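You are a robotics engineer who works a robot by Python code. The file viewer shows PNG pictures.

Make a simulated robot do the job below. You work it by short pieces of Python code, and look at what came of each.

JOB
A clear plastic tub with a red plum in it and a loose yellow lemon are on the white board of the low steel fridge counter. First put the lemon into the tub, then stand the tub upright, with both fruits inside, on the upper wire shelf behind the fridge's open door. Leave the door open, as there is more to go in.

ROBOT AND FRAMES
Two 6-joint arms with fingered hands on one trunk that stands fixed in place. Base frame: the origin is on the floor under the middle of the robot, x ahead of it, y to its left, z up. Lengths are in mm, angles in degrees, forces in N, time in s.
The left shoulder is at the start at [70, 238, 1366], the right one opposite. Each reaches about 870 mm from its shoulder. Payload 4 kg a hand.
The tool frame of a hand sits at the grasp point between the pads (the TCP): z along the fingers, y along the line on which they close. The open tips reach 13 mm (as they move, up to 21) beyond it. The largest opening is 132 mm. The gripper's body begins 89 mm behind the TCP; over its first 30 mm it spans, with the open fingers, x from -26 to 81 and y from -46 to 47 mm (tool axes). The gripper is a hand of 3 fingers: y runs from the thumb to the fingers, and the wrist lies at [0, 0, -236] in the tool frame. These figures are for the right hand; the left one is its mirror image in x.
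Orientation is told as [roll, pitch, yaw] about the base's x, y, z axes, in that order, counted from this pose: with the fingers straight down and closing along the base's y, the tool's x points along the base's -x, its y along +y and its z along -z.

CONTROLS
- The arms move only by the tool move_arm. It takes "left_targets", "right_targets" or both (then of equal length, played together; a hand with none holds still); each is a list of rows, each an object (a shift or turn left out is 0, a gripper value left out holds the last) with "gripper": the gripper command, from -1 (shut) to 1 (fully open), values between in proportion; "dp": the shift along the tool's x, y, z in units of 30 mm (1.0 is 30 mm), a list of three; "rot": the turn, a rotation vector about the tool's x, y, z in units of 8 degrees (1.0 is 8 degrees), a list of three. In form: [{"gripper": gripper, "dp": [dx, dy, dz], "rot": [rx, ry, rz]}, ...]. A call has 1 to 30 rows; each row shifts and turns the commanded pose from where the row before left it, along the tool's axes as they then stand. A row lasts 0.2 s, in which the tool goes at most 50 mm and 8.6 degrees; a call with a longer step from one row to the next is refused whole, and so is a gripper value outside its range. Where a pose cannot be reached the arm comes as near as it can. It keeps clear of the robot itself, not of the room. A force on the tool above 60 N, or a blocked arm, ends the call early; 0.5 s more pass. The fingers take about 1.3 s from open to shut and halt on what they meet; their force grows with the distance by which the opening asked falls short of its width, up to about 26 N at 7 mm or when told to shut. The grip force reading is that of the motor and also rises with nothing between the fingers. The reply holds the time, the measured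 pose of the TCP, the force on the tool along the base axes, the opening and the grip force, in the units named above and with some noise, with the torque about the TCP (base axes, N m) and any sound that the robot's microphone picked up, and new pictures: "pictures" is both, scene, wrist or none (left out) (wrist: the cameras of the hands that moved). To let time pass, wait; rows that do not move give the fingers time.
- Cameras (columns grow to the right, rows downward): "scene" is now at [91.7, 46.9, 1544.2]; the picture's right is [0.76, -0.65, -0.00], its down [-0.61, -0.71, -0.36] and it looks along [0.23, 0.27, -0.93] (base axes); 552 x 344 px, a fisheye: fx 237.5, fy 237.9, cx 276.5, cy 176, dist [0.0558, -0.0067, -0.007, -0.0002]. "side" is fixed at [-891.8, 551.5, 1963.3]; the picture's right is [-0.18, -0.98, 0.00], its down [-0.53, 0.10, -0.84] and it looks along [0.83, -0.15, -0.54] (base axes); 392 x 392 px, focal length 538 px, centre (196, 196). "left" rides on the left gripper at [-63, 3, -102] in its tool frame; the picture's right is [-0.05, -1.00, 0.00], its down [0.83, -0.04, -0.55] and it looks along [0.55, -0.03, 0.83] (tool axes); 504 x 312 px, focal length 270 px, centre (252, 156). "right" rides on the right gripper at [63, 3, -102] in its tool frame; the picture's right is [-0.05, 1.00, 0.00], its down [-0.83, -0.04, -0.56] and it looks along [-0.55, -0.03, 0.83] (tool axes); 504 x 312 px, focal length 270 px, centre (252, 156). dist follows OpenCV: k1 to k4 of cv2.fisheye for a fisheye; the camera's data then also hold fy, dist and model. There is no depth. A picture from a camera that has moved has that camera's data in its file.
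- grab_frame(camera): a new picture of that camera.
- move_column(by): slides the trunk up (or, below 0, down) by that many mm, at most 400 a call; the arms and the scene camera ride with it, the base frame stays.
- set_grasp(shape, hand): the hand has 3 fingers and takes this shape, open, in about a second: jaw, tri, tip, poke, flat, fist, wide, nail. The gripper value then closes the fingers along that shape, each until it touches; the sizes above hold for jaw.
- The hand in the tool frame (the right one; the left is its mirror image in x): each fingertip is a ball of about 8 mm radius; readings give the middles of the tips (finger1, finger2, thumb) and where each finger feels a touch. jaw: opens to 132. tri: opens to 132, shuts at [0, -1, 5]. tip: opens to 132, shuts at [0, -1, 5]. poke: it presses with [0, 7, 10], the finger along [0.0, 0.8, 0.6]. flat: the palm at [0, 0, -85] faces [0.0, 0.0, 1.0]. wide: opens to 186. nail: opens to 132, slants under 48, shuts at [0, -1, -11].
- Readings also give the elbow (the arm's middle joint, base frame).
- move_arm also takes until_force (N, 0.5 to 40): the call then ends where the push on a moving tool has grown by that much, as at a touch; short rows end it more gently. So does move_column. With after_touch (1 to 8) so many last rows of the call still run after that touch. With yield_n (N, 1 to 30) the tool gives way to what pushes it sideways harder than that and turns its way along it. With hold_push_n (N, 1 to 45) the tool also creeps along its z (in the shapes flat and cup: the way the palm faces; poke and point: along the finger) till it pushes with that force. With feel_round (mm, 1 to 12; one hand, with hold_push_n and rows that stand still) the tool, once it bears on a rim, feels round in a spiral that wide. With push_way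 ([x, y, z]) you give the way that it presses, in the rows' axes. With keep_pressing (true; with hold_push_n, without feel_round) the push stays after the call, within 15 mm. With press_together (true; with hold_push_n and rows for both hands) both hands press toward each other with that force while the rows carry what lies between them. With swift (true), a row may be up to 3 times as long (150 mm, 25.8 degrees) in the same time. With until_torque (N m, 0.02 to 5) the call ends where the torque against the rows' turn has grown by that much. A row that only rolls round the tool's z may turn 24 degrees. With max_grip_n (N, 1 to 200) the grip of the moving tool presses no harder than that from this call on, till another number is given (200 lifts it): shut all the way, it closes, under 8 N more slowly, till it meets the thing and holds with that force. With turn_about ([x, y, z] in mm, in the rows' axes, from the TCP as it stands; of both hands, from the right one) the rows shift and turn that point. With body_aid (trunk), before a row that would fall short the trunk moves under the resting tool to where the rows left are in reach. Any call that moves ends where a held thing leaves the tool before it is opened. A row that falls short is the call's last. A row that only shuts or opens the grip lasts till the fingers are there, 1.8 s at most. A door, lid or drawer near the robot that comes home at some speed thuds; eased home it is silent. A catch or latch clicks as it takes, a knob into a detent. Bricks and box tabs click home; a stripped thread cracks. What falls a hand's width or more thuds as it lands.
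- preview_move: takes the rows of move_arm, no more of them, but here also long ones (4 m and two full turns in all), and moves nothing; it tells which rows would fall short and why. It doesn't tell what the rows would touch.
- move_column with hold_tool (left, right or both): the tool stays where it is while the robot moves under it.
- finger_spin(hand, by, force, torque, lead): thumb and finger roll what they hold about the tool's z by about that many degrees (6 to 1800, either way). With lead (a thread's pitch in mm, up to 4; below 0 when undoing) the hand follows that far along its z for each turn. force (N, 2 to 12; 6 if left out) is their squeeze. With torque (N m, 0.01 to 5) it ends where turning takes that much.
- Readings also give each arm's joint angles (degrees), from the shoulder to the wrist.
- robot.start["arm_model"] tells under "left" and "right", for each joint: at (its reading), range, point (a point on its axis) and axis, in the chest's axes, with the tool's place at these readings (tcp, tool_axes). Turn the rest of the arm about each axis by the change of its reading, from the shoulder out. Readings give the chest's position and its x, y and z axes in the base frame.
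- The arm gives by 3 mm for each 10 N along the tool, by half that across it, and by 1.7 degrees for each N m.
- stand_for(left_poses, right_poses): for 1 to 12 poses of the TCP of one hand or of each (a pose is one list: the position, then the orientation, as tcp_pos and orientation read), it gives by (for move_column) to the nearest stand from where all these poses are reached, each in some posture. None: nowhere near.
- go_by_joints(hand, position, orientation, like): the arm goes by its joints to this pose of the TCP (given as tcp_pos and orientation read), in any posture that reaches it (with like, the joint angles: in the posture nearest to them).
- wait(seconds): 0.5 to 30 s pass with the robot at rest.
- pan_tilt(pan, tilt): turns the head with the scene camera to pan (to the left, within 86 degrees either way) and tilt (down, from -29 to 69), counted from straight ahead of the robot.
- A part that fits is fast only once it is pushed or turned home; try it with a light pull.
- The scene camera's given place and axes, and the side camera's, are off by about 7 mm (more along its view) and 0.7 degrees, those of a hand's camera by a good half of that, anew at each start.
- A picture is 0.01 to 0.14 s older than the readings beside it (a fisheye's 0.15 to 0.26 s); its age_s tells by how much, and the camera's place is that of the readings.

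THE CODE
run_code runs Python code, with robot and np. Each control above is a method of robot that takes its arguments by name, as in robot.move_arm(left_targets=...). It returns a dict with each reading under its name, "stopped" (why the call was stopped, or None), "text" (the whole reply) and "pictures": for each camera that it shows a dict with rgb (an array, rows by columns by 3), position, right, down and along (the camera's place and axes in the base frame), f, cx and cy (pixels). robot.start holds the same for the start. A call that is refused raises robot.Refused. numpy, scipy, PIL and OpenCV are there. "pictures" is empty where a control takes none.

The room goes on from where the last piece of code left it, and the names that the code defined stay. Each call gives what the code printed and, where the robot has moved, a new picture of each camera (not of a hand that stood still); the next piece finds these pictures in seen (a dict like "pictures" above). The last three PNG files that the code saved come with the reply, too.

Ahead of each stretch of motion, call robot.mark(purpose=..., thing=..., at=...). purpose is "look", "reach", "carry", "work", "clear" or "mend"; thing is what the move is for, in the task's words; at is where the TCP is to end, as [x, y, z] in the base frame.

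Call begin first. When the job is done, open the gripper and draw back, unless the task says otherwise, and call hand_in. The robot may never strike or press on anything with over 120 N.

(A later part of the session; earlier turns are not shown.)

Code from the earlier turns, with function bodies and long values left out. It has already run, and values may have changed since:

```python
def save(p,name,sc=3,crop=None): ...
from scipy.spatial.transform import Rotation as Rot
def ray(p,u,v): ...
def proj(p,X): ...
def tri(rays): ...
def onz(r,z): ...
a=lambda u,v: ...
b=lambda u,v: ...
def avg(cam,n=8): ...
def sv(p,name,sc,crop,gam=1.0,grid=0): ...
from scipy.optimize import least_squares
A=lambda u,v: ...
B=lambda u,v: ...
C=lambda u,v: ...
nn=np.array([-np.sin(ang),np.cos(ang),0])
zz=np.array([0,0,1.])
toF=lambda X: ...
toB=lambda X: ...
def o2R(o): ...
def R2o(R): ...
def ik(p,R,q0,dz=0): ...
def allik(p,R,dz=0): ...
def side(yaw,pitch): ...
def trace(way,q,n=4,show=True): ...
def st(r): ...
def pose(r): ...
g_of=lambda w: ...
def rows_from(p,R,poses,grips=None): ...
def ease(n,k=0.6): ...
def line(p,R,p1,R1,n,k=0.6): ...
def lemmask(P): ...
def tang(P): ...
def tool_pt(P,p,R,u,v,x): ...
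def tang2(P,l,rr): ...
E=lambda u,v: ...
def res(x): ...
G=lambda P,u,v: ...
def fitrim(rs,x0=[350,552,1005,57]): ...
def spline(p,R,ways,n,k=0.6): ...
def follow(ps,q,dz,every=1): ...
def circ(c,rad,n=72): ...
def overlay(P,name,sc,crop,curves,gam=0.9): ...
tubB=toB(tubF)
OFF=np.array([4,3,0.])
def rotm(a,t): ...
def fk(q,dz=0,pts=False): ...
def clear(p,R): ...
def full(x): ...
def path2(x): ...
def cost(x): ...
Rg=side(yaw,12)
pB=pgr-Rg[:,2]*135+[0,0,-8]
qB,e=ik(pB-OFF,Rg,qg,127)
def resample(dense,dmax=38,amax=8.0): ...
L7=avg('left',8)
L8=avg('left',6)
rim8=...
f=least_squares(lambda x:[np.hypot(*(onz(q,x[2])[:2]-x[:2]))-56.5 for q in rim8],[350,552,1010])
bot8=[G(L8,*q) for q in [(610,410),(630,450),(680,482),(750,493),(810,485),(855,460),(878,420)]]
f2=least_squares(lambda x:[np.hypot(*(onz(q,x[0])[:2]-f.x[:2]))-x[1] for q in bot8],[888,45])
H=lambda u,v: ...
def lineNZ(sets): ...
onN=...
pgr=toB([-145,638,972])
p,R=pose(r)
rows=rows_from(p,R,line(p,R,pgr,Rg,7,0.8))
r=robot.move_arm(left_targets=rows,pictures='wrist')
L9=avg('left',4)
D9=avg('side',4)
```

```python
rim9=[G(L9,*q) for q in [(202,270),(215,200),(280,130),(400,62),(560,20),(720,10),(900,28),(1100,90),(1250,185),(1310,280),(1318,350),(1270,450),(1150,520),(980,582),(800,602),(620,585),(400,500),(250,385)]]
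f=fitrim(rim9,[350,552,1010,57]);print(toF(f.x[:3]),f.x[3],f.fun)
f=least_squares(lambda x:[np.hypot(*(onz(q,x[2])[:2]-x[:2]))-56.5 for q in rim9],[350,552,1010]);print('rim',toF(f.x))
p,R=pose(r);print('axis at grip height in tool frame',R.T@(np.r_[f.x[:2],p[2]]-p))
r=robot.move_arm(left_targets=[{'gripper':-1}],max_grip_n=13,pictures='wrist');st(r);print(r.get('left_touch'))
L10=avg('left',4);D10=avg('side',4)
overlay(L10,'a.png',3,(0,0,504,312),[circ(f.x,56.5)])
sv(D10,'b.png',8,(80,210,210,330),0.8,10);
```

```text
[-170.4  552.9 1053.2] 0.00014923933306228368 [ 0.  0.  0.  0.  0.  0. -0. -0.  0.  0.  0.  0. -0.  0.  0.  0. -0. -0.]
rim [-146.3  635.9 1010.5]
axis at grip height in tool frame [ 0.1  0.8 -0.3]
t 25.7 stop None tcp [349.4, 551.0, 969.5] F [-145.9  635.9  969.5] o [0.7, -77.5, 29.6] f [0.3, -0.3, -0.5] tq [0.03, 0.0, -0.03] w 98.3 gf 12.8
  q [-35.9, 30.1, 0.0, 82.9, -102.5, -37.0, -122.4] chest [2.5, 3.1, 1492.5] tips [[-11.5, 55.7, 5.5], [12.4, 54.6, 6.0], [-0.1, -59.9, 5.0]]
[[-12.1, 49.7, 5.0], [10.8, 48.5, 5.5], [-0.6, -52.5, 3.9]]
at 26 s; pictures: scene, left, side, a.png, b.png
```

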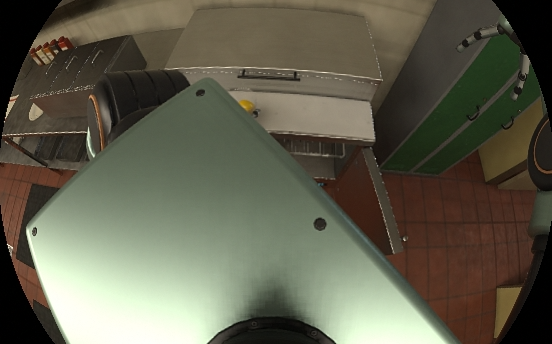

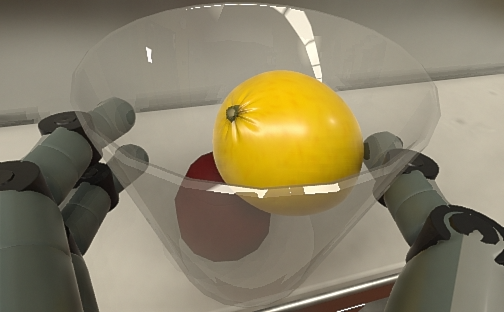

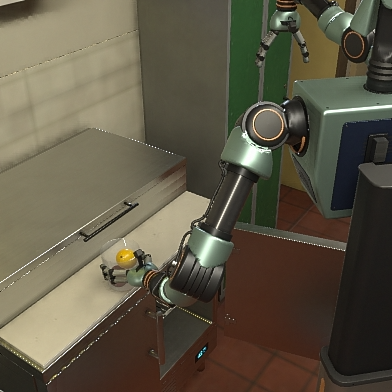

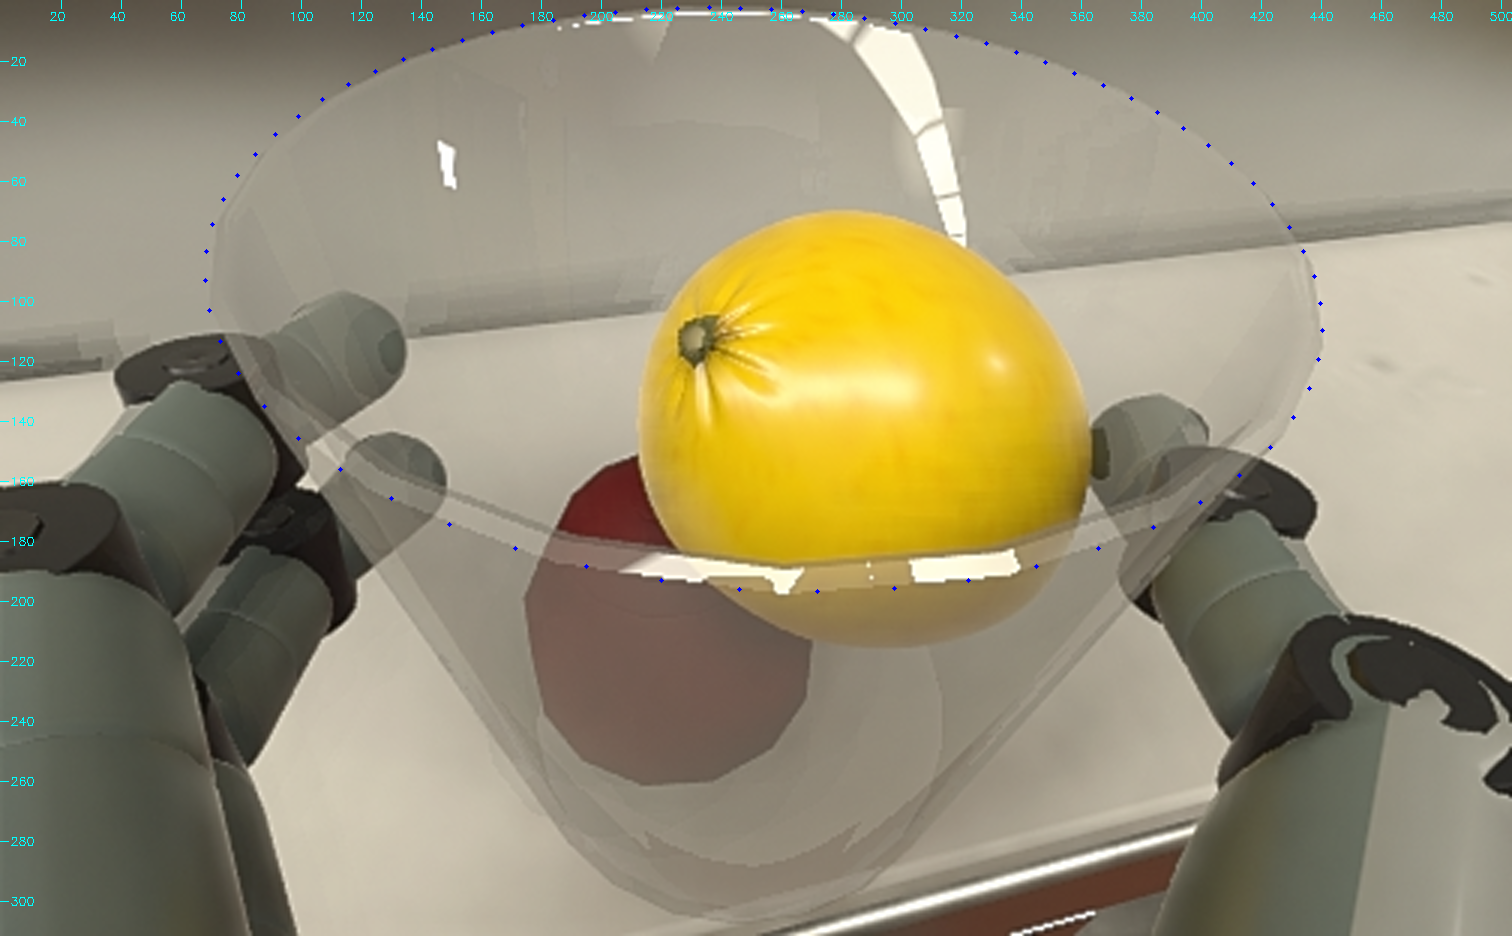

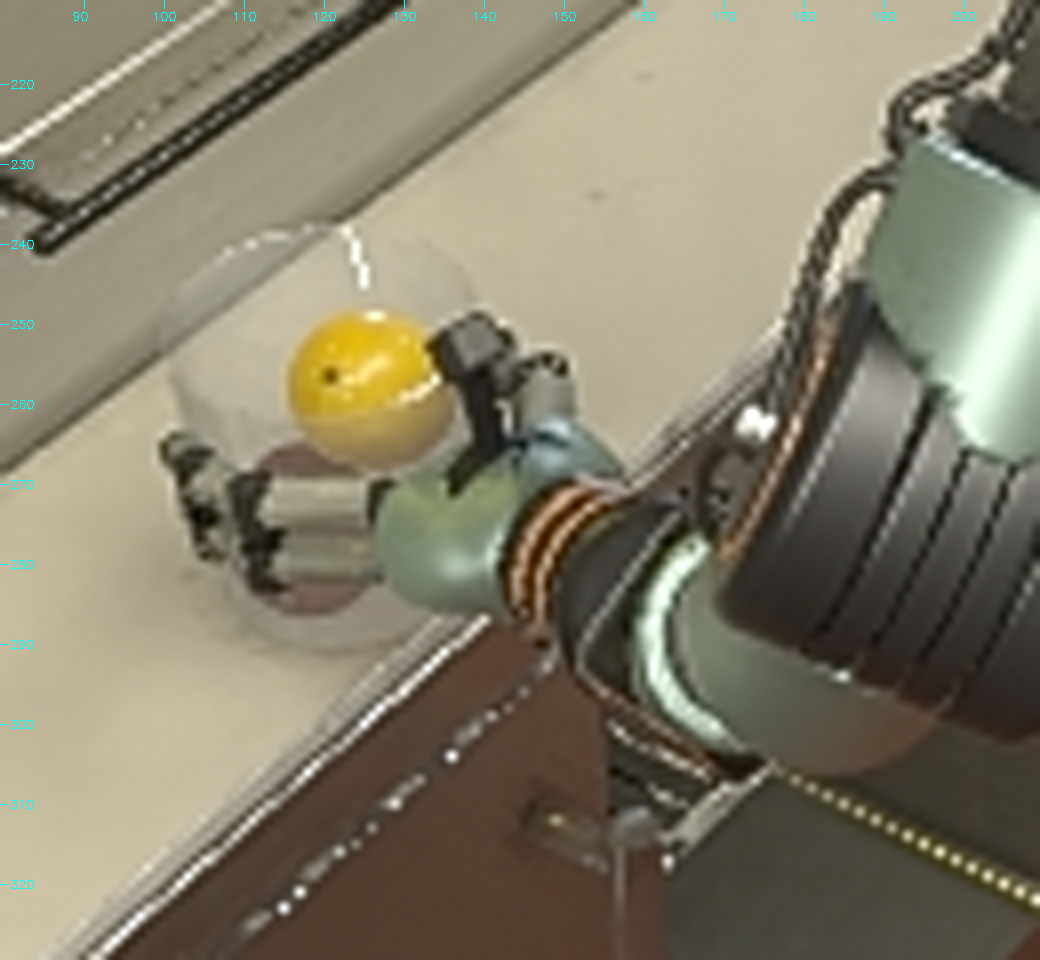

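```python
p,R=pose(r)
Rz=lambda d:Rot.from_euler('z',d,degrees=True).as_matrix()
Rc=Rz(-7)@Rg
pF=toB([70,492,1014])
ps=spline(p,R,[(p+[0,0,22]-nn*3,Rg),(toB([-110,570,1008]),Rz(-2)@Rg),(toB([-20,510,1014]),Rz(-5)@Rg),(pF,Rc)],13,0.7)
q=follow(ps,r['left_joint angles'],127)
print(fk(q,127,True)[3])
pfin=toB([140,775,627])
ps2=line(pF-[0,0,352],Rc,pfin+[0,0,33],Rc,5)+[(pfin,Rc),(pfin-[0,0,15],Rc)]
q=follow(ps2,q,127-352)
rows=rows_from(p,R,ps);print([(round(np.linalg.norm(x['dp'])*30),float(round(np.linalg.norm(x['rot'])*8,1))) for x in rows])
allrows=rows_from(p,R,ps+[(a_+[0,0,352],b_) for a_,b_ in ps2])
print(robot.preview_move(left_targets=allrows)['text'])
print(robot.stand_for(left_poses=[list(map(float,a_))+list(map(float,R2o(b_))) for a_,b_ in ps2])['text'])
```

```text
0 [-146.3  635.3  980.5] [ -38.   31.   86. -100.  -38. -124.] err 0.0 elbow [-339.4  231.2 1257.6]
1 [-145.2  631.1  995. ] [ -40.   33.   90.  -96.  -39. -127.] err 0.0 elbow [-350.   231.5 1268. ]
2 [-138.7  616.9 1005.2] [ -43.   33.   94.  -94.  -39. -130.] err 0.0 elbow [-357.1  224.1 1275.2]
3 [-125.1  592.3 1008.4] [ -45.   30.   97.  -96.  -40. -132.] err 0.0 elbow [-356.   204.3 1274.1]
4 [-105.5  564.4 1007.9] [ -46.   25.  100. -100.  -38. -134.] err 0.0 elbow [-346.8  177.  1267.6]
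5 [ -82.4  541.5 1008.9] [ -46.   19.  102. -104.  -37. -137.] err 0.0 elbow [-333.1  151.3 1260.2]
6 [ -57.   524.8 1011.1] [ -45.   14.  103. -107.  -34. -139.] err 0.0 elbow [-315.9  129.4 1252.4]
7 [ -30.2  513.3 1013.4] [ -44.    9.  104. -111.  -31. -142.] err 0.0 elbow [-295.8  111.4 1244.1]
8 [  -3.5  505.5 1014.6] [ -42.    5.  105. -114.  -29. -144.] err 0.0 elbow [-273.5   97.1 1235.9]
9 [  21.4  500.  1014.9] [ -40.    0.  104. -117.  -27. -145.] err 0.0 elbow [-251.3   86.5 1228.8]
10 [  43.   496.2 1014.6] [ -38.   -3.  104. -119.  -25. -146.] err 0.0 elbow [-231.7   79.4 1223.4]
11 [  59.6  493.6 1014.2] [ -37.   -5.  103. -121.  -24. -146.] err 0.0 elbow [-216.6   74.9 1219.9]
12 [  70.  492. 1014.] [ -36.   -7.  102. -123.  -24. -147.] err 0.0 elbow [-207.2   72.5 1218. ]
[ -94.2  198.3 1218. ]
0 [ 80.  532.3 661.7] [ -30.   -3.  100. -110.  -23. -156.] err 0.0 elbow [-205.8  109.1  849.3]
1 [ 96.  597.  661.3] [ -21.    4.   94.  -96.  -23. -165.] err 0.0 elbow [-195.7  168.7  831.4]
2 [114.  670.  660.7] [ -10.    9.   84.  -88.  -22. -168.] err 0.0 elbow [-173.1  233.3  823.6]
3 [130.  734.7 660.3] [   1.   12.   72.  -89.  -19. -164.] err 0.0 elbow [-143.1  288.2  827.8]
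4 [140. 775. 660.] [   9.   13.   62.  -96.  -17. -155.] err 0.0 elbow [-119.2  322.6  837. ]
5 [140. 775. 627.] [  13.   12.   50. -120.  -20. -132.] err 0.0 elbow [-99.7 332.7 841.4]
6 [140. 775. 612.] [  15.   12.   44. -130.  -22. -122.] err 0.0 elbow [-88.2 340.1 845.4]
[(11, 0.3), (15, 0.4), (19, 0.6), (28, 0.7), (34, 0.8), (32, 0.8), (31, 0.9), (29, 0.8), (28, 0.7), (26, 0.6), (22, 0.5), (17, 0.4), (11, 0.2)]
every row is in reach
left fingertips at the last pose, as now bent (base frame): [[636.0, 500.0, 977.0], [632.0, 496.0, 954.0], [678.0, 392.0, 966.0]]
by: -500.0
at 26 s; pictures: scene, side
```

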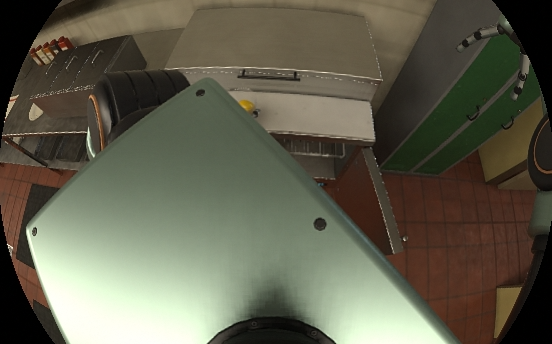

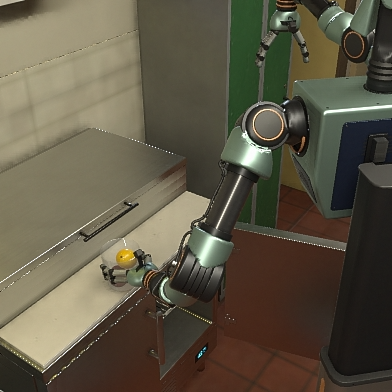

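```python
for yw in (18,23,30,36):
  for U0,U1,dzc in ((70,140,352),(50,110,352),(70,140,335)):
    Rc=Rz(yw-30)@Rg;q=np.array([-36,-7,0,102,-120,-24,-147.]);Q=[]
    for pp,RR in [(toB([U0,492,662]),Rc)]+line(toB([U0,492,662]),Rc,toB([U1,770,660]),Rc,6,0)+[(toB([U1,770,620]),Rc)]:
        q,e=ik(pp-OFF,RR,q,127-dzc);Q.append(np.r_[q,e,fk(q,127-dzc,True)[3][1]])
    Q=np.array(Q);print(yw,U0,U1,dzc,'j7min',Q[:,6].min().round(),'j6max',Q[:,5].max().round(),'j5',Q[:,4].min().round(),'j4min',Q[:,3].min().round(),'j2min',Q[:,1].min().round(),'err',Q[:,7].max().round(1),'elbow y',Q[:,8].min().round())
```

```text
18 70 140 352 j7min -163.0 j6max -12.0 j5 -138.0 j4min 49.0 j2min -3.0 err 0.0 elbow y 219.0
18 50 110 352 j7min -159.0 j6max -12.0 j5 -138.0 j4min 53.0 j2min -0.0 err 0.0 elbow y 236.0
18 70 140 335 j7min -153.0 j6max -14.0 j5 -148.0 j4min 41.0 j2min -3.0 err 0.0 elbow y 221.0
23 70 140 352 j7min -168.0 j6max -17.0 j5 -123.0 j4min 49.0 j2min -7.0 err 0.0 elbow y 198.0
23 50 110 352 j7min -165.0 j6max -17.0 j5 -122.0 j4min 53.0 j2min -4.0 err 0.0 elbow y 214.0
23 70 140 335 j7min -159.0 j6max -18.0 j5 -134.0 j4min 41.0 j2min -6.0 err 0.0 elbow y 201.0
30 70 140 352 j7min -171.0 j6max -25.0 j5 -120.0 j4min 47.0 j2min -12.0 err 0.0 elbow y 172.0
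30 50 110 352 j7min -169.0 j6max -24.0 j5 -118.0 j4min 52.0 j2min -9.0 err 0.0 elbow y 186.0
30 70 140 335 j7min -164.0 j6max -25.0 j5 -123.0 j4min 38.0 j2min -11.0 err 0.0 elbow y 176.0
36 70 140 352 j7min -171.0 j6max -31.0 j5 -118.0 j4min 44.0 j2min -15.0 err 0.0 elbow y 152.0
36 50 110 352 j7min -171.0 j6max -31.0 j5 -116.0 j4min 50.0 j2min -13.0 err 0.0 elbow y 165.0
36 70 140 335 j7min -165.0 j6max -32.0 j5 -120.0 j4min 34.0 j2min -14.0 err 0.0 elbow y 158.0
at 26 s; pictures: none, as the robot has not moved
```

```python
Rc=Rz(-7)@Rg
pF=toB([60,490,1003])
p,R=pose(r)
ps=spline(p,R,[(p+[0,0,20]-nn*3,Rg),(toB([-112,572,1002]),Rz(-2)@Rg),(toB([-25,510,1003]),Rz(-5)@Rg),(pF,Rc)],13,0.7)
rows=rows_from(p,R,ps)
pfin=toB([125,772,627])
robot.mark(purpose='carry',thing='tub',at=[float(x) for x in pfin])
r=robot.move_arm(left_targets=rows,pictures='wrist');st(r);print(r.get('left_touch'),r['left_elbow'])
L11=avg('left',4);D11=avg('side',4)
p,R=pose(r)
overlay(L11,'a.png',3,(0,0,504,312),[circ(p+[0,0,41],56.5),circ(p-[0,0,81],45)],0.75)
```

```text
t 29.3 stop None tcp [391.1, 302.2, 1005.4] F [  60.3  490.6 1005.4] o [-0.2, -78.6, 22.9] f [0.9, -1.0, -2.1] tq [-0.03, 0.02, 0.02] w 92.5 gf 12.8
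  q [-36.4, -5.0, 0.0, 100.5, -125.9, -25.1, -141.4] chest [2.8, 0.5, 1493.8] tips [[-11.5, 54.1, 4.6], [12.4, 52.0, 4.6], [0.8, -58.7, 5.1]]
[[-11.2, 47.4, 5.3], [11.0, 47.6, 5.8], [-0.8, -52.3, 3.1]] [-95.5, 210.2, 1218.8]
at 29 s; pictures: scene, left, side, a.png
```

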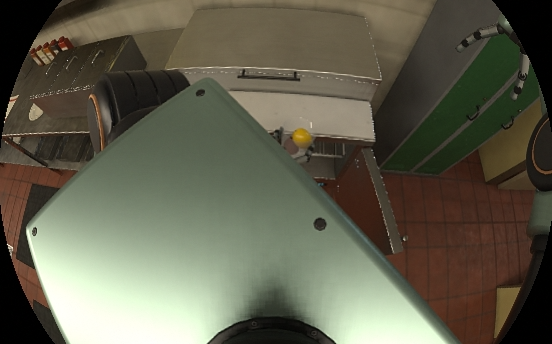

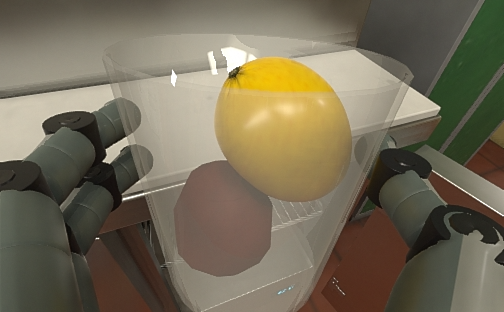

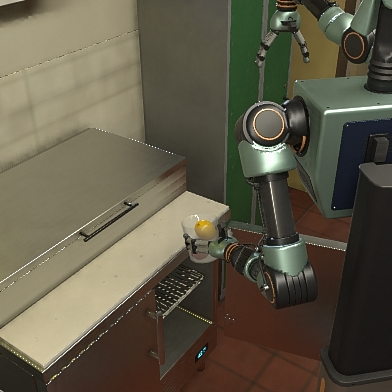

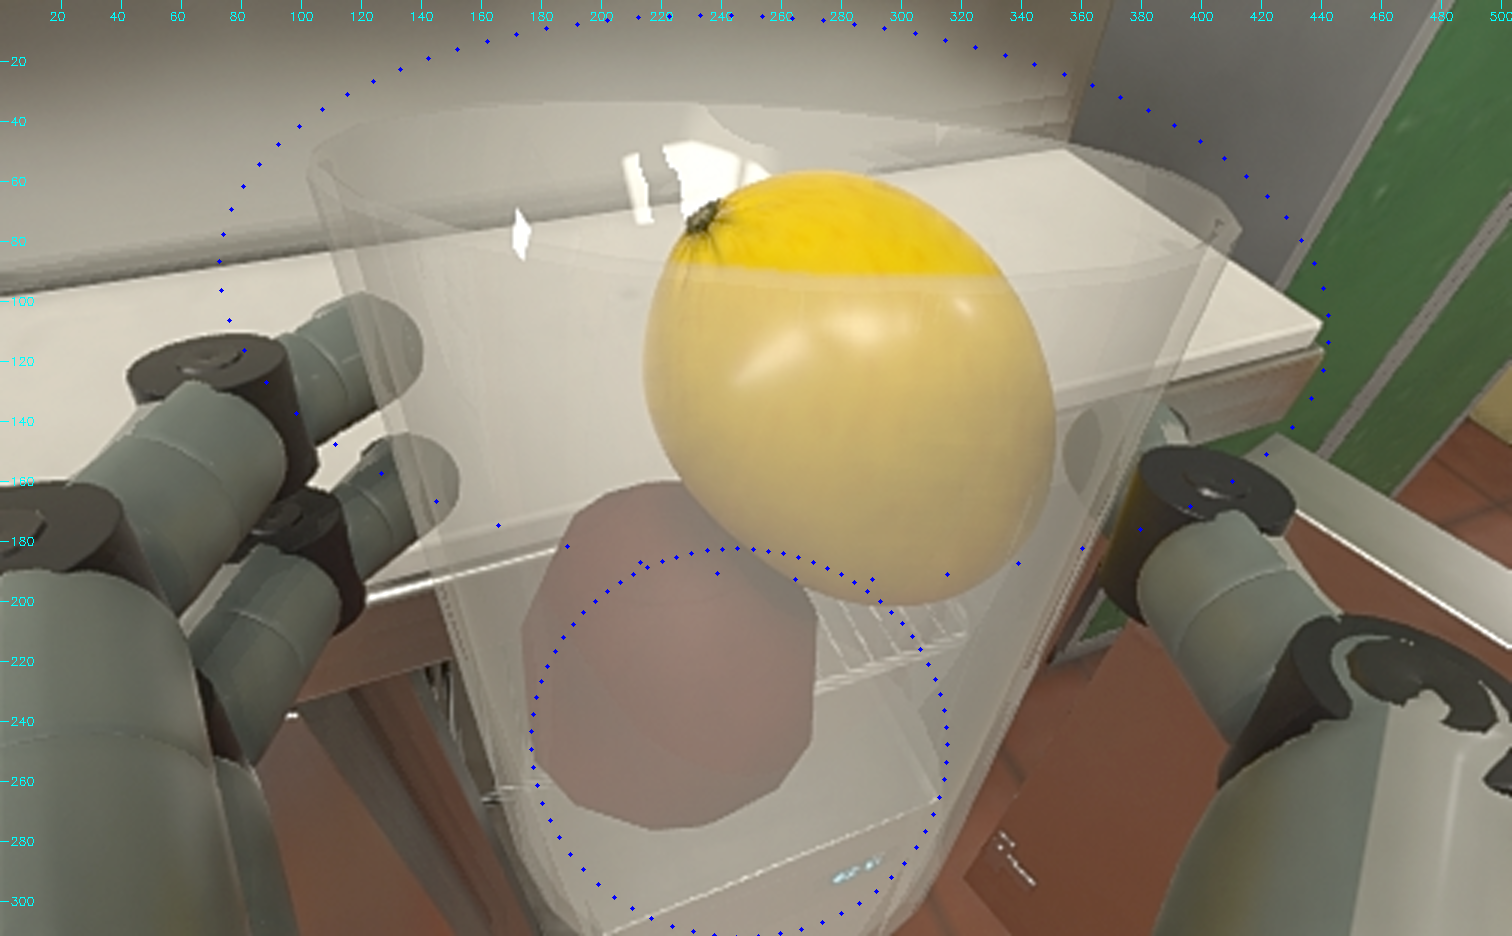

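```python
def tubmodel(x,p,R):
    # x: axis point (tool frame) at the rim, tilt about tool y and z of the upright axis
    c=p+R@x[:3]
    yh=R[:,1];fw=np.cross(yh,zz);fw/=np.linalg.norm(fw)
    ax=Rot.from_rotvec(np.radians(x[3])*yh+np.radians(x[4])*fw).apply(zz)
    e1=np.cross(ax,yh);e1/=np.linalg.norm(e1);e2=np.cross(ax,e1)
    return c,ax,e1,e2
def ring(c,ax,e1,e2,h,rad,n=90):
    t=np.linspace(0,2*np.pi,n);return c-ax*h+rad*(np.outer(np.cos(t),e1)+np.outer(np.sin(t),e2))
def fittub(P,p,R,rim,sides,x0):
    rp=np.array([((u+.5)/3-.5,(v+.5)/3-.5) for u,v in rim]);sr=[G(P,*q) for q in sides]
    def res(x):
        c,ax,e1,e2=tubmodel(x,p,R)
        uv=proj(P,ring(c,ax,e1,e2,0,56.5,1500))
        out=[np.sqrt(((uv-q)**2).sum(1).min()+0.05) for q in rp]
        for o,d in sr:
            ts=np.linspace(40,220,700);X=o+np.outer(ts,d)-c;h=-X@ax;rad=np.linalg.norm(X+np.outer(h,ax),axis=1)
            out.append(2.5*(rad-(56.5-h*11/122)).min())
        return out
    f=least_squares(res,x0,diff_step=1e-2,x_scale=[1,1,1,1,1]);return f
rim11=[(308,170),(340,135),(450,112),(650,100),(850,107),(1000,127),(1150,165),(1242,228),(1180,272),(1000,293),(850,290),(600,268),(450,238),(350,205)]
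sides11=[(345,310),(420,545),(470,700),(515,850),(1180,350),(1090,540),(1000,740),(930,880)]
f=fittub(L11,p,R,rim11,sides11,[-40,1,8,20,1.]);print(f.x,np.round(f.fun,1))
c,ax,e1,e2=tubmodel(f.x,p,R);print('axisF',toF(ax)*100,'rim',toF(c),'bottom',toF(c-ax*122),'lowest',ring(c,ax,e1,e2,122,45.5)[:,2].min())
overlay(L11,'a.png',3,(0,0,504,312),[ring(c,ax,e1,e2,0,56.5),ring(c,ax,e1,e2,122,45.5)],0.75)
L11b=avg('left',3);print('change',np.abs(L11b['rgb'].astype(int)-L11['rgb']).mean(),lemmask(L11b).min(0),lemmask(L11).min(0),lemmask(seen['left']).min(0))
sv(D11,'b.png',10,(165,195,265,285),0.8,10)
S11=avg('scene',4);sv(S11,'c.png',12,(255,100,345,185),0.8,10);
```

```text
[-37.9   0.1  11.9  14.5   0.7] [ 0.3  1.4  1.9  0.7  1.1  1.5  1.2  1.4  1.   0.4  0.7  0.5  0.6  0.3
  1.3  0.7 -0.   0.4 -0.6 -0.8  0.4 -1.1]
axisF [10.6 22.8 96.8] rim [  67.4  508.4 1040.2] bottom [ 54.5 480.6 922.1] lowest 910.6518554948068
change 2.914998388956722 [224  58] [224  58] [224  58]
at 29 s; pictures: a.png, b.png, c.png
```

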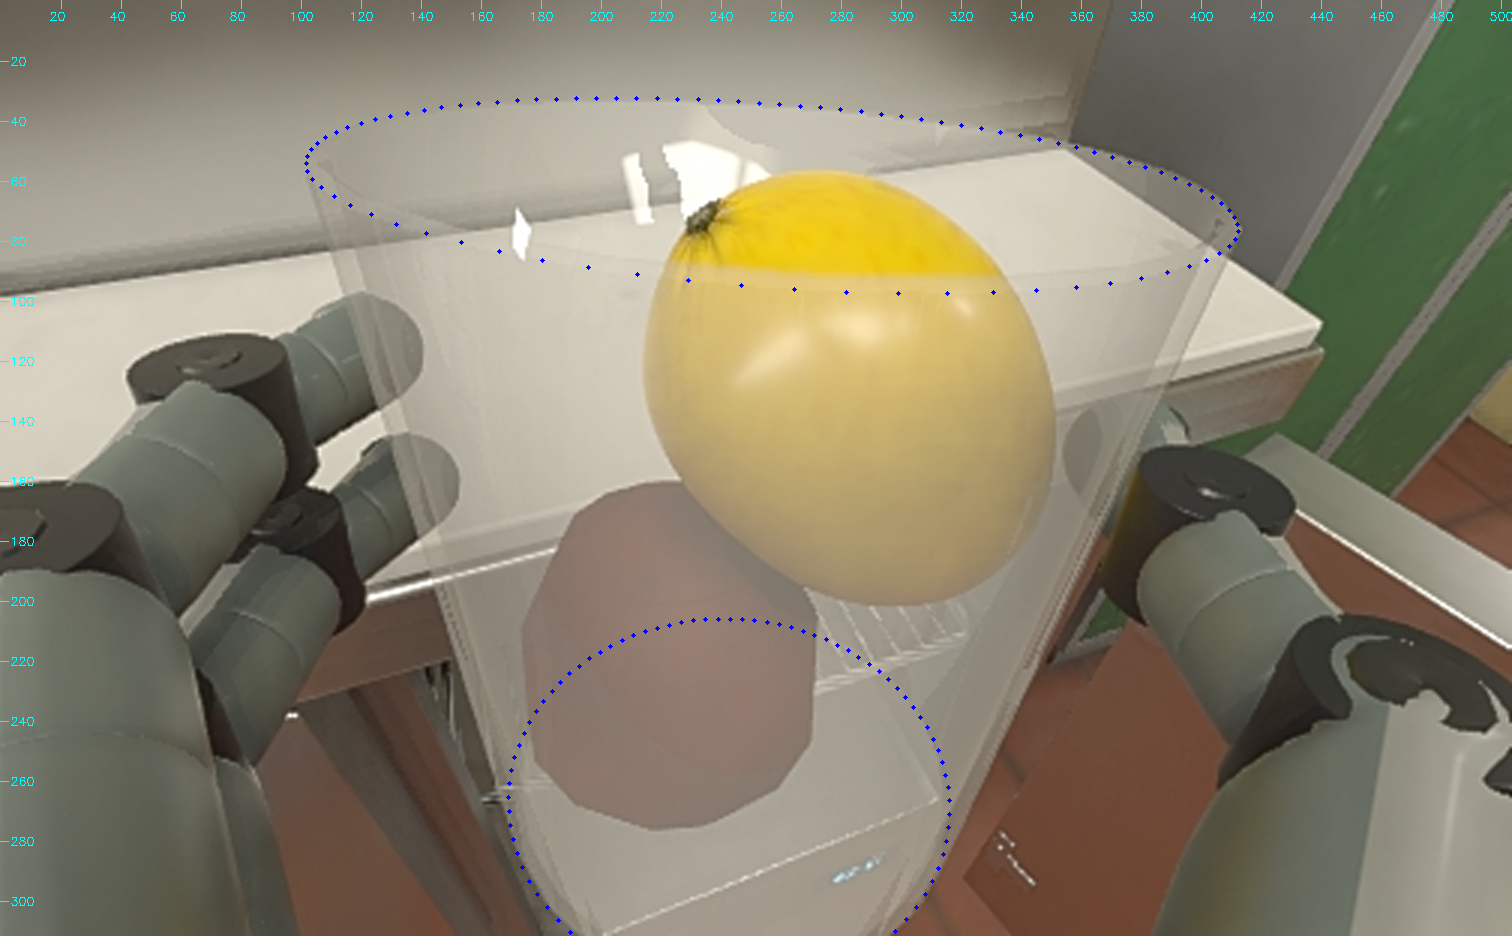

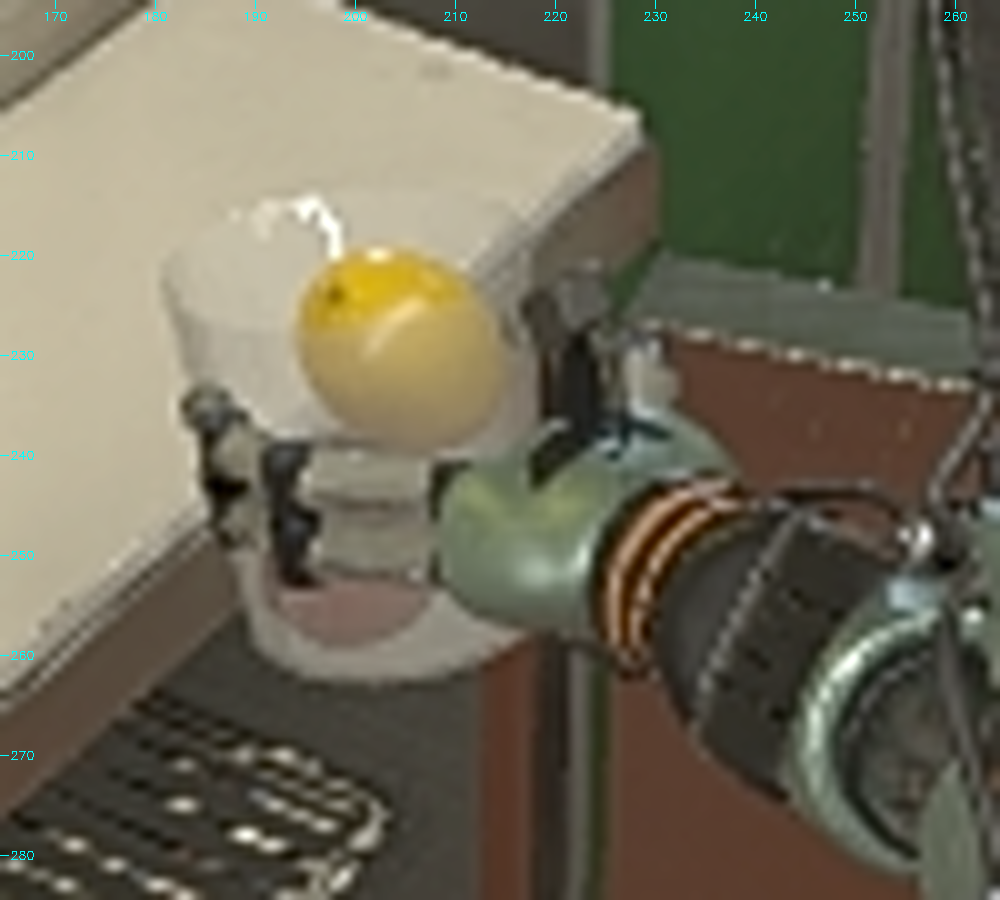

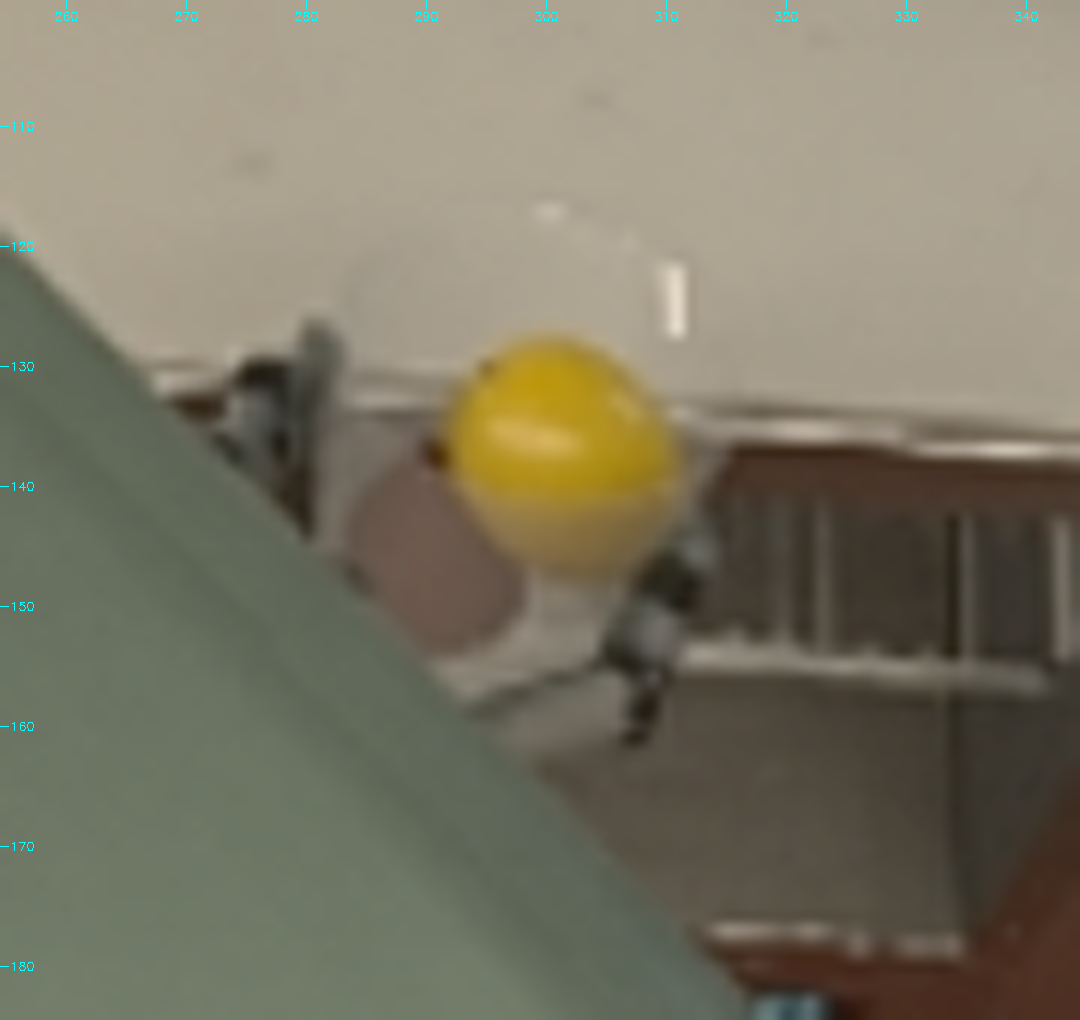

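```python
r=robot.wait(seconds=1.0);st(r);print(r.get('left_touch'))
L12=avg('left',4)
for P in (L11,L12):
    im=P['rgb'].astype(float);m=(im[...,2]<0.3*im[...,1])&(im[...,0]>150);m[110:]=0;ys,xs=np.nonzero(m);print(xs.mean().round(2),ys.mean().round(2),len(xs))
p,R=pose(r)
overlay(L12,'a.png',3,(0,0,504,312),[ring(*tubmodel(f.x,p,R),0,56.5)],0.75)
```

```text
t 30.3 stop None tcp [391.0, 302.4, 1005.4] F [  60.1  490.6 1005.4] o [-0.2, -78.6, 22.9] f [0.2, 0.3, -3.1] tq [0.02, 0.04, 0.02] w 92.5 gf 13.2
  q [-36.4, -5.0, 0.0, 100.5, -125.9, -25.1, -141.4] chest [2.8, 0.7, 1493.8] tips [[-11.5, 54.1, 4.6], [12.4, 52.0, 4.6], [0.8, -58.7, 5.1]]
[[-12.6, 48.1, 5.5], [11.1, 46.8, 4.6], [-0.3, -52.1, 3.1]]
277.31 77.6 2336
277.36 77.57 2329
at 30 s; pictures: scene, side, a.png
```

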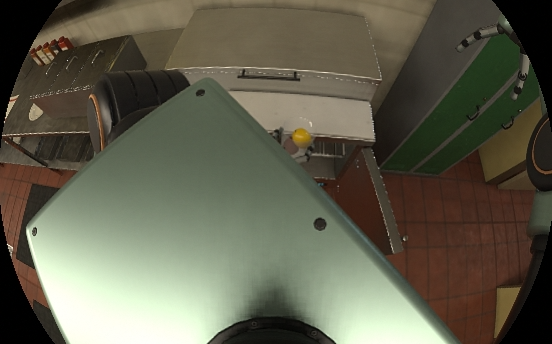

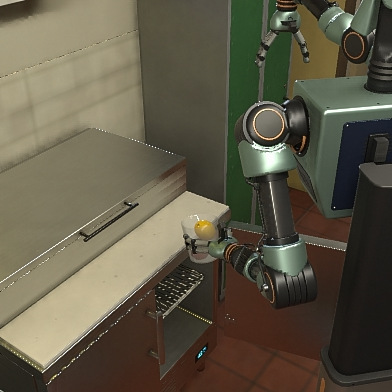

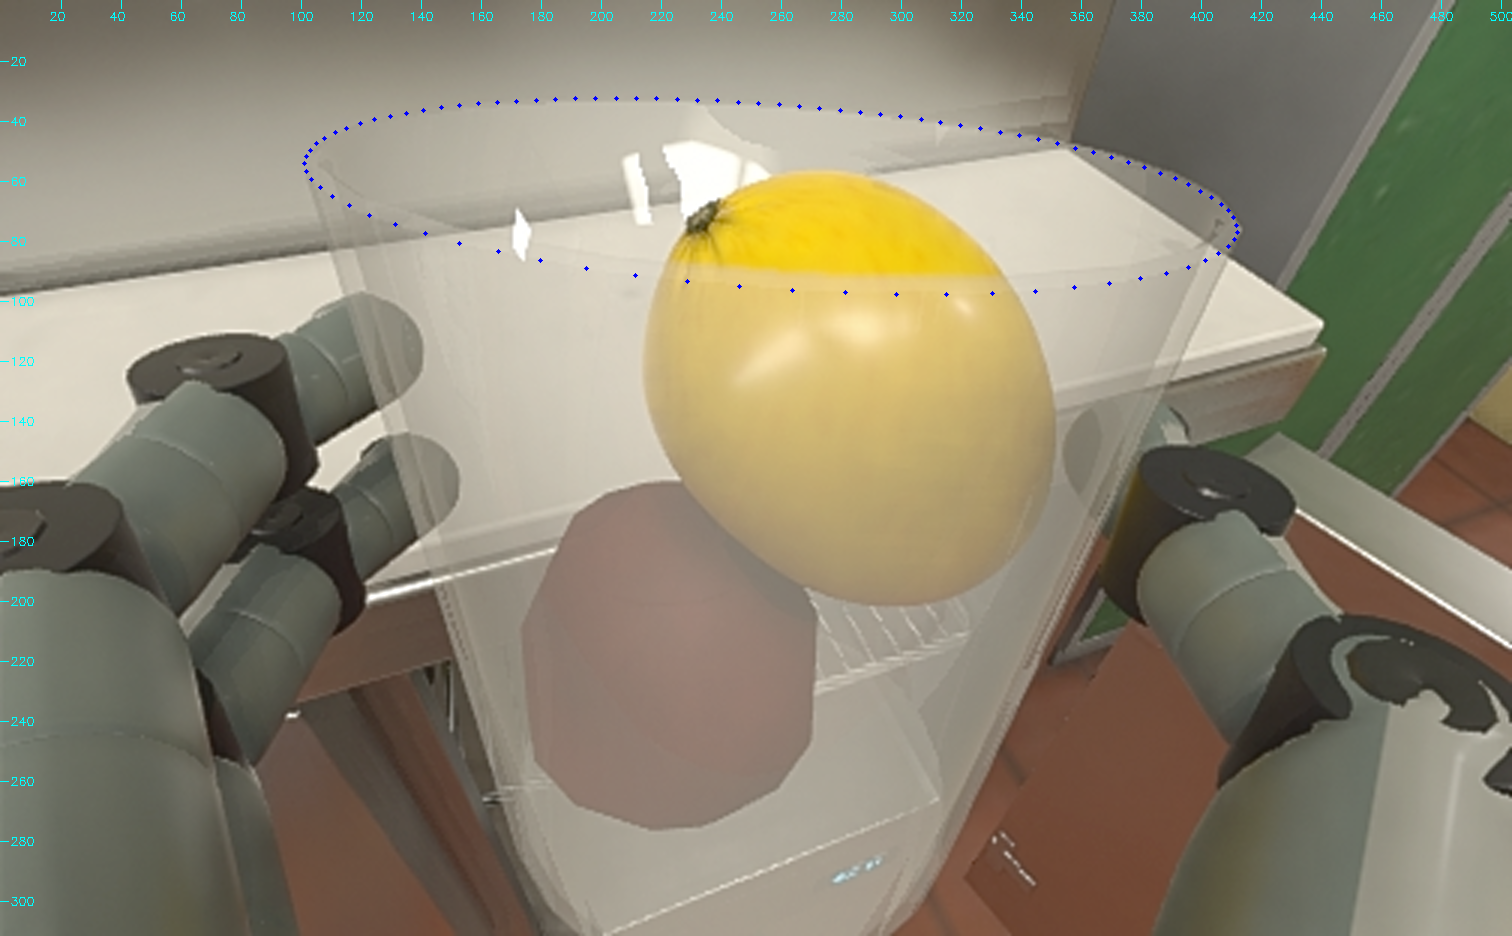

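```python
for pit in (-1.5,):
 for yw in (23,28,32):
  for U0,U1,dzc in ((60,125,385),(60,125,400),(60,125,370)):
    Rc=side(yw,pit);q=np.array([-36,-7,0,102,-130,-34,-137.]);Q=[]
    for pp,RR in [(toB([U0,490,665]),Rc)]+line(toB([U0,490,665]),Rc,toB([U1,762,660]),Rc,6,0)+[(toB([U1,762,618]),Rc)]:
        q,e=ik(pp-OFF,RR,q,127-dzc);Q.append(np.r_[q,e,fk(q,127-dzc,True)[3][1]])
    Q=np.array(Q);print(yw,U0,U1,dzc,'j7min',Q[:,6].min().round(),'j6max',Q[:,5].max().round(),'j5',Q[:,4].min().round(),'j4min',Q[:,3].min().round(),'j2min',Q[:,1].min().round(),'err',Q[:,7].max().round(1),'elbow y',Q[:,8].min().round())
```

```text
23 60 125 385 j7min -134.0 j6max -29.0 j5 -146.0 j4min 44.0 j2min -6.0 err 0.0 elbow y 205.0
23 60 125 400 j7min -139.0 j6max -27.0 j5 -145.0 j4min 51.0 j2min -6.0 err 0.0 elbow y 203.0
23 60 125 370 j7min -130.0 j6max -31.0 j5 -148.0 j4min 36.0 j2min -5.0 err 0.0 elbow y 207.0
28 60 125 385 j7min -140.0 j6max -32.0 j5 -143.0 j4min 43.0 j2min -9.0 err 0.0 elbow y 186.0
28 60 125 400 j7min -145.0 j6max -30.0 j5 -142.0 j4min 50.0 j2min -10.0 err 0.0 elbow y 183.0
28 60 125 370 j7min -136.0 j6max -34.0 j5 -144.0 j4min 34.0 j2min -9.0 err 0.0 elbow y 190.0
32 60 125 385 j7min -144.0 j6max -35.0 j5 -140.0 j4min 41.0 j2min -12.0 err 0.0 elbow y 173.0
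32 60 125 400 j7min -149.0 j6max -34.0 j5 -140.0 j4min 49.0 j2min -12.0 err 0.0 elbow y 168.0
32 60 125 370 j7min -141.0 j6max -37.0 j5 -141.0 j4min 32.0 j2min -11.0 err 0.0 elbow y 177.0
at 30 s; pictures: none, as the robot has not moved
```

```python
Rc=side(24,-1.5)
p,R=pose(r)
pF=toB([60,487,1056])
rows=rows_from(p,R,line(p,R,pF,Rc,5,0.8))
robot.mark(purpose='mend',thing='tub',at=[float(x) for x in pF])
r=robot.move_arm(left_targets=rows,pictures='wrist');st(r);print(r.get('left_touch'))
L13=avg('left',4);D13=avg('side',4)
xt=f.x.copy();p0_,R0_=p,R
c,ax,e1,e2=tubmodel(xt,p0_,R0_)
Tt=[R0_.T@(c-p0_),R0_.T@ax,R0_.T@e1,R0_.T@e2]
def held(p,R): return p+R@Tt[0],R@Tt[1],R@Tt[2],R@Tt[3]
p,R=pose(r);h=held(p,R);print('axis',toF(h[1])*100,'rim',toF(h[0]),'bottom',toF(h[0]-h[1]*122))
overlay(L13,'a.png',3,(0,0,504,312),[ring(*h,0,56.5),ring(*h,122,45.5)],0.75)
```

```text
t 31.6 stop None tcp [387.8, 300.4, 1055.9] F [  59.3  486.9 1055.9] o [173.7, -89.0, -149.8] f [-0.2, -0.7, -2.0] tq [0.0, 0.04, 0.02] w 92.4 gf 12.9
  q [-37.1, -6.8, 0.0, 100.4, -144.6, -35.2, -126.4] chest [2.7, 0.8, 1493.8] tips [[-11.5, 54.1, 4.6], [12.4, 52.0, 4.6], [0.8, -58.7, 5.1]]
[[-12.6, 48.4, 5.0], [11.2, 46.8, 4.7], [-1.4, -52.5, 3.2]]
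axis [ 2.7  3.  99.9] rim [  63.2  497.5 1094. ] bottom [ 59.9 493.9 972.1]
at 32 s; pictures: scene, left, side, a.png
```

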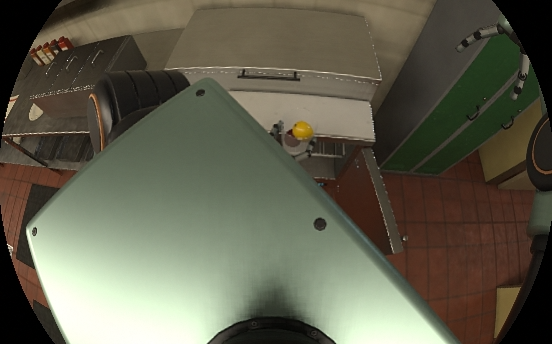

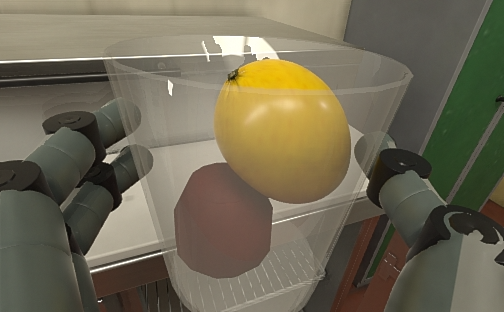

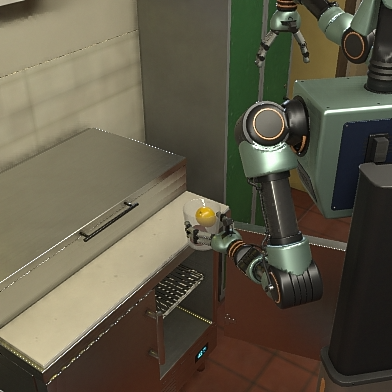

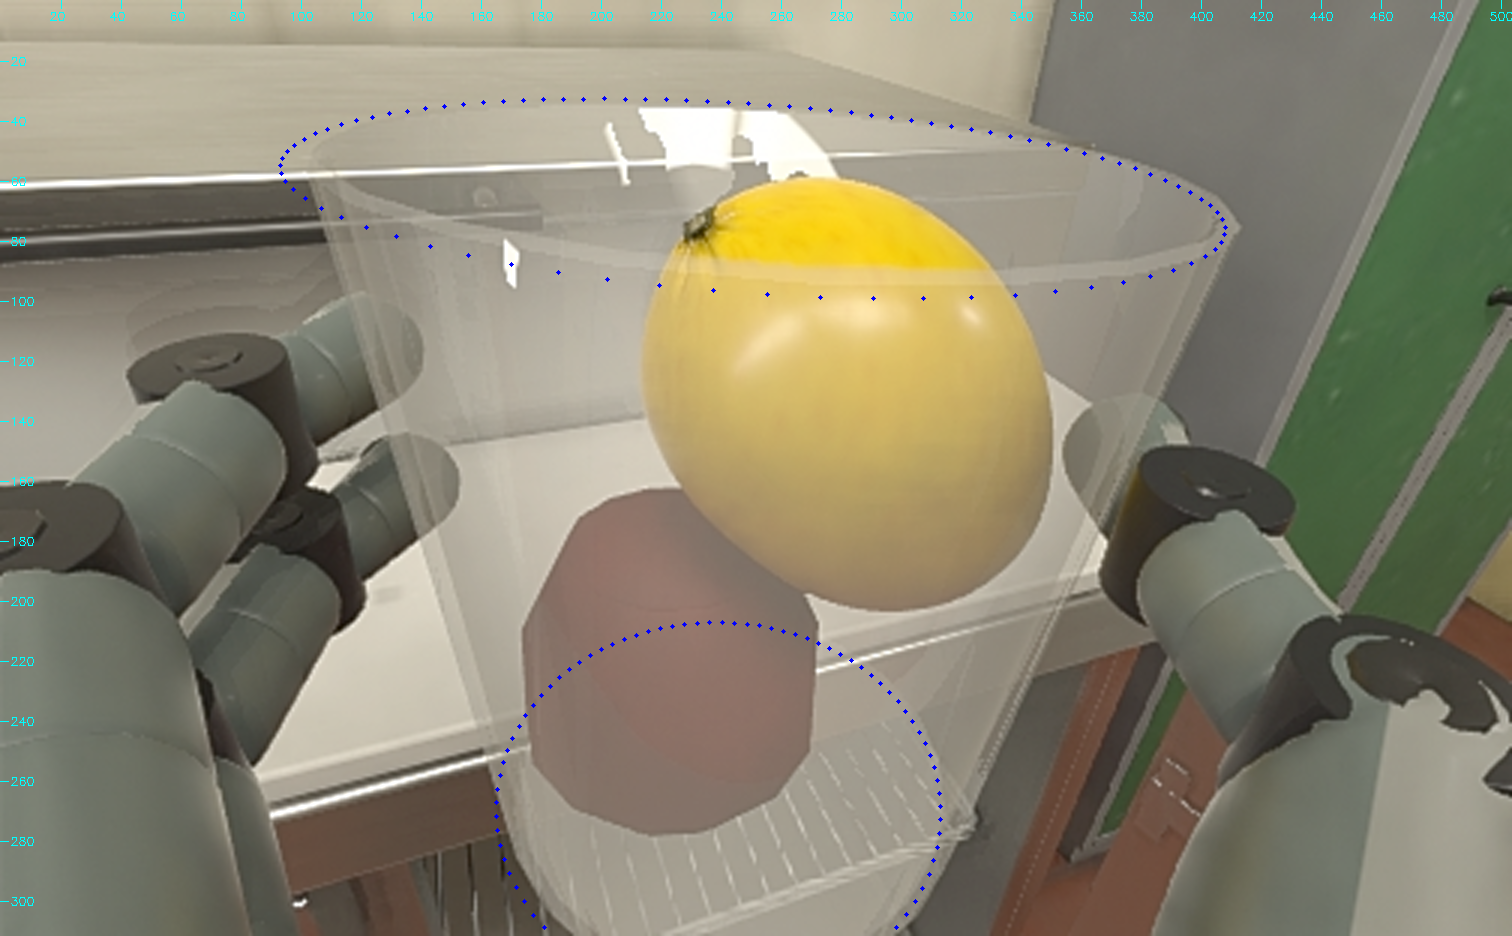

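```python
robot.mark(purpose='carry',thing='tub',at=[float(x) for x in toB([125,762,630])])
r=robot.move_column(by=-390);st(r);print(r.get('left_touch'))
L14=avg('left',8);D14=avg('side',6);S14=avg('scene',8)
sv(L14,'a.png',3,(0,0,504,312),0.6,20)
sv(S14,'b.png',6,(200,0,440,200),0.6,20)
sv(D14,'c.png',6,(130,200,330,392),0.6,10);
```

```text
t 36.8 stop None tcp [387.2, 299.6, 666.4] F [ 59.4 486.  666.4] o [172.7, -89.1, -148.8] f [0.2, 0.7, -1.9] tq [-0.01, 0.03, -0.03] w 92.4 gf 12.4
  q [-37.2, -6.9, 0.0, 100.6, -144.6, -35.1, -126.4] chest [2.8, -0.0, 1103.6] tips [[-11.5, 54.1, 4.6], [12.4, 52.0, 4.6], [0.8, -58.7, 5.1]]
[[-11.7, 47.9, 5.4], [11.6, 46.4, 4.6], [-1.1, -51.5, 3.3]]
at 37 s; pictures: scene, right, left, side, a.png, b.png, c.png
```

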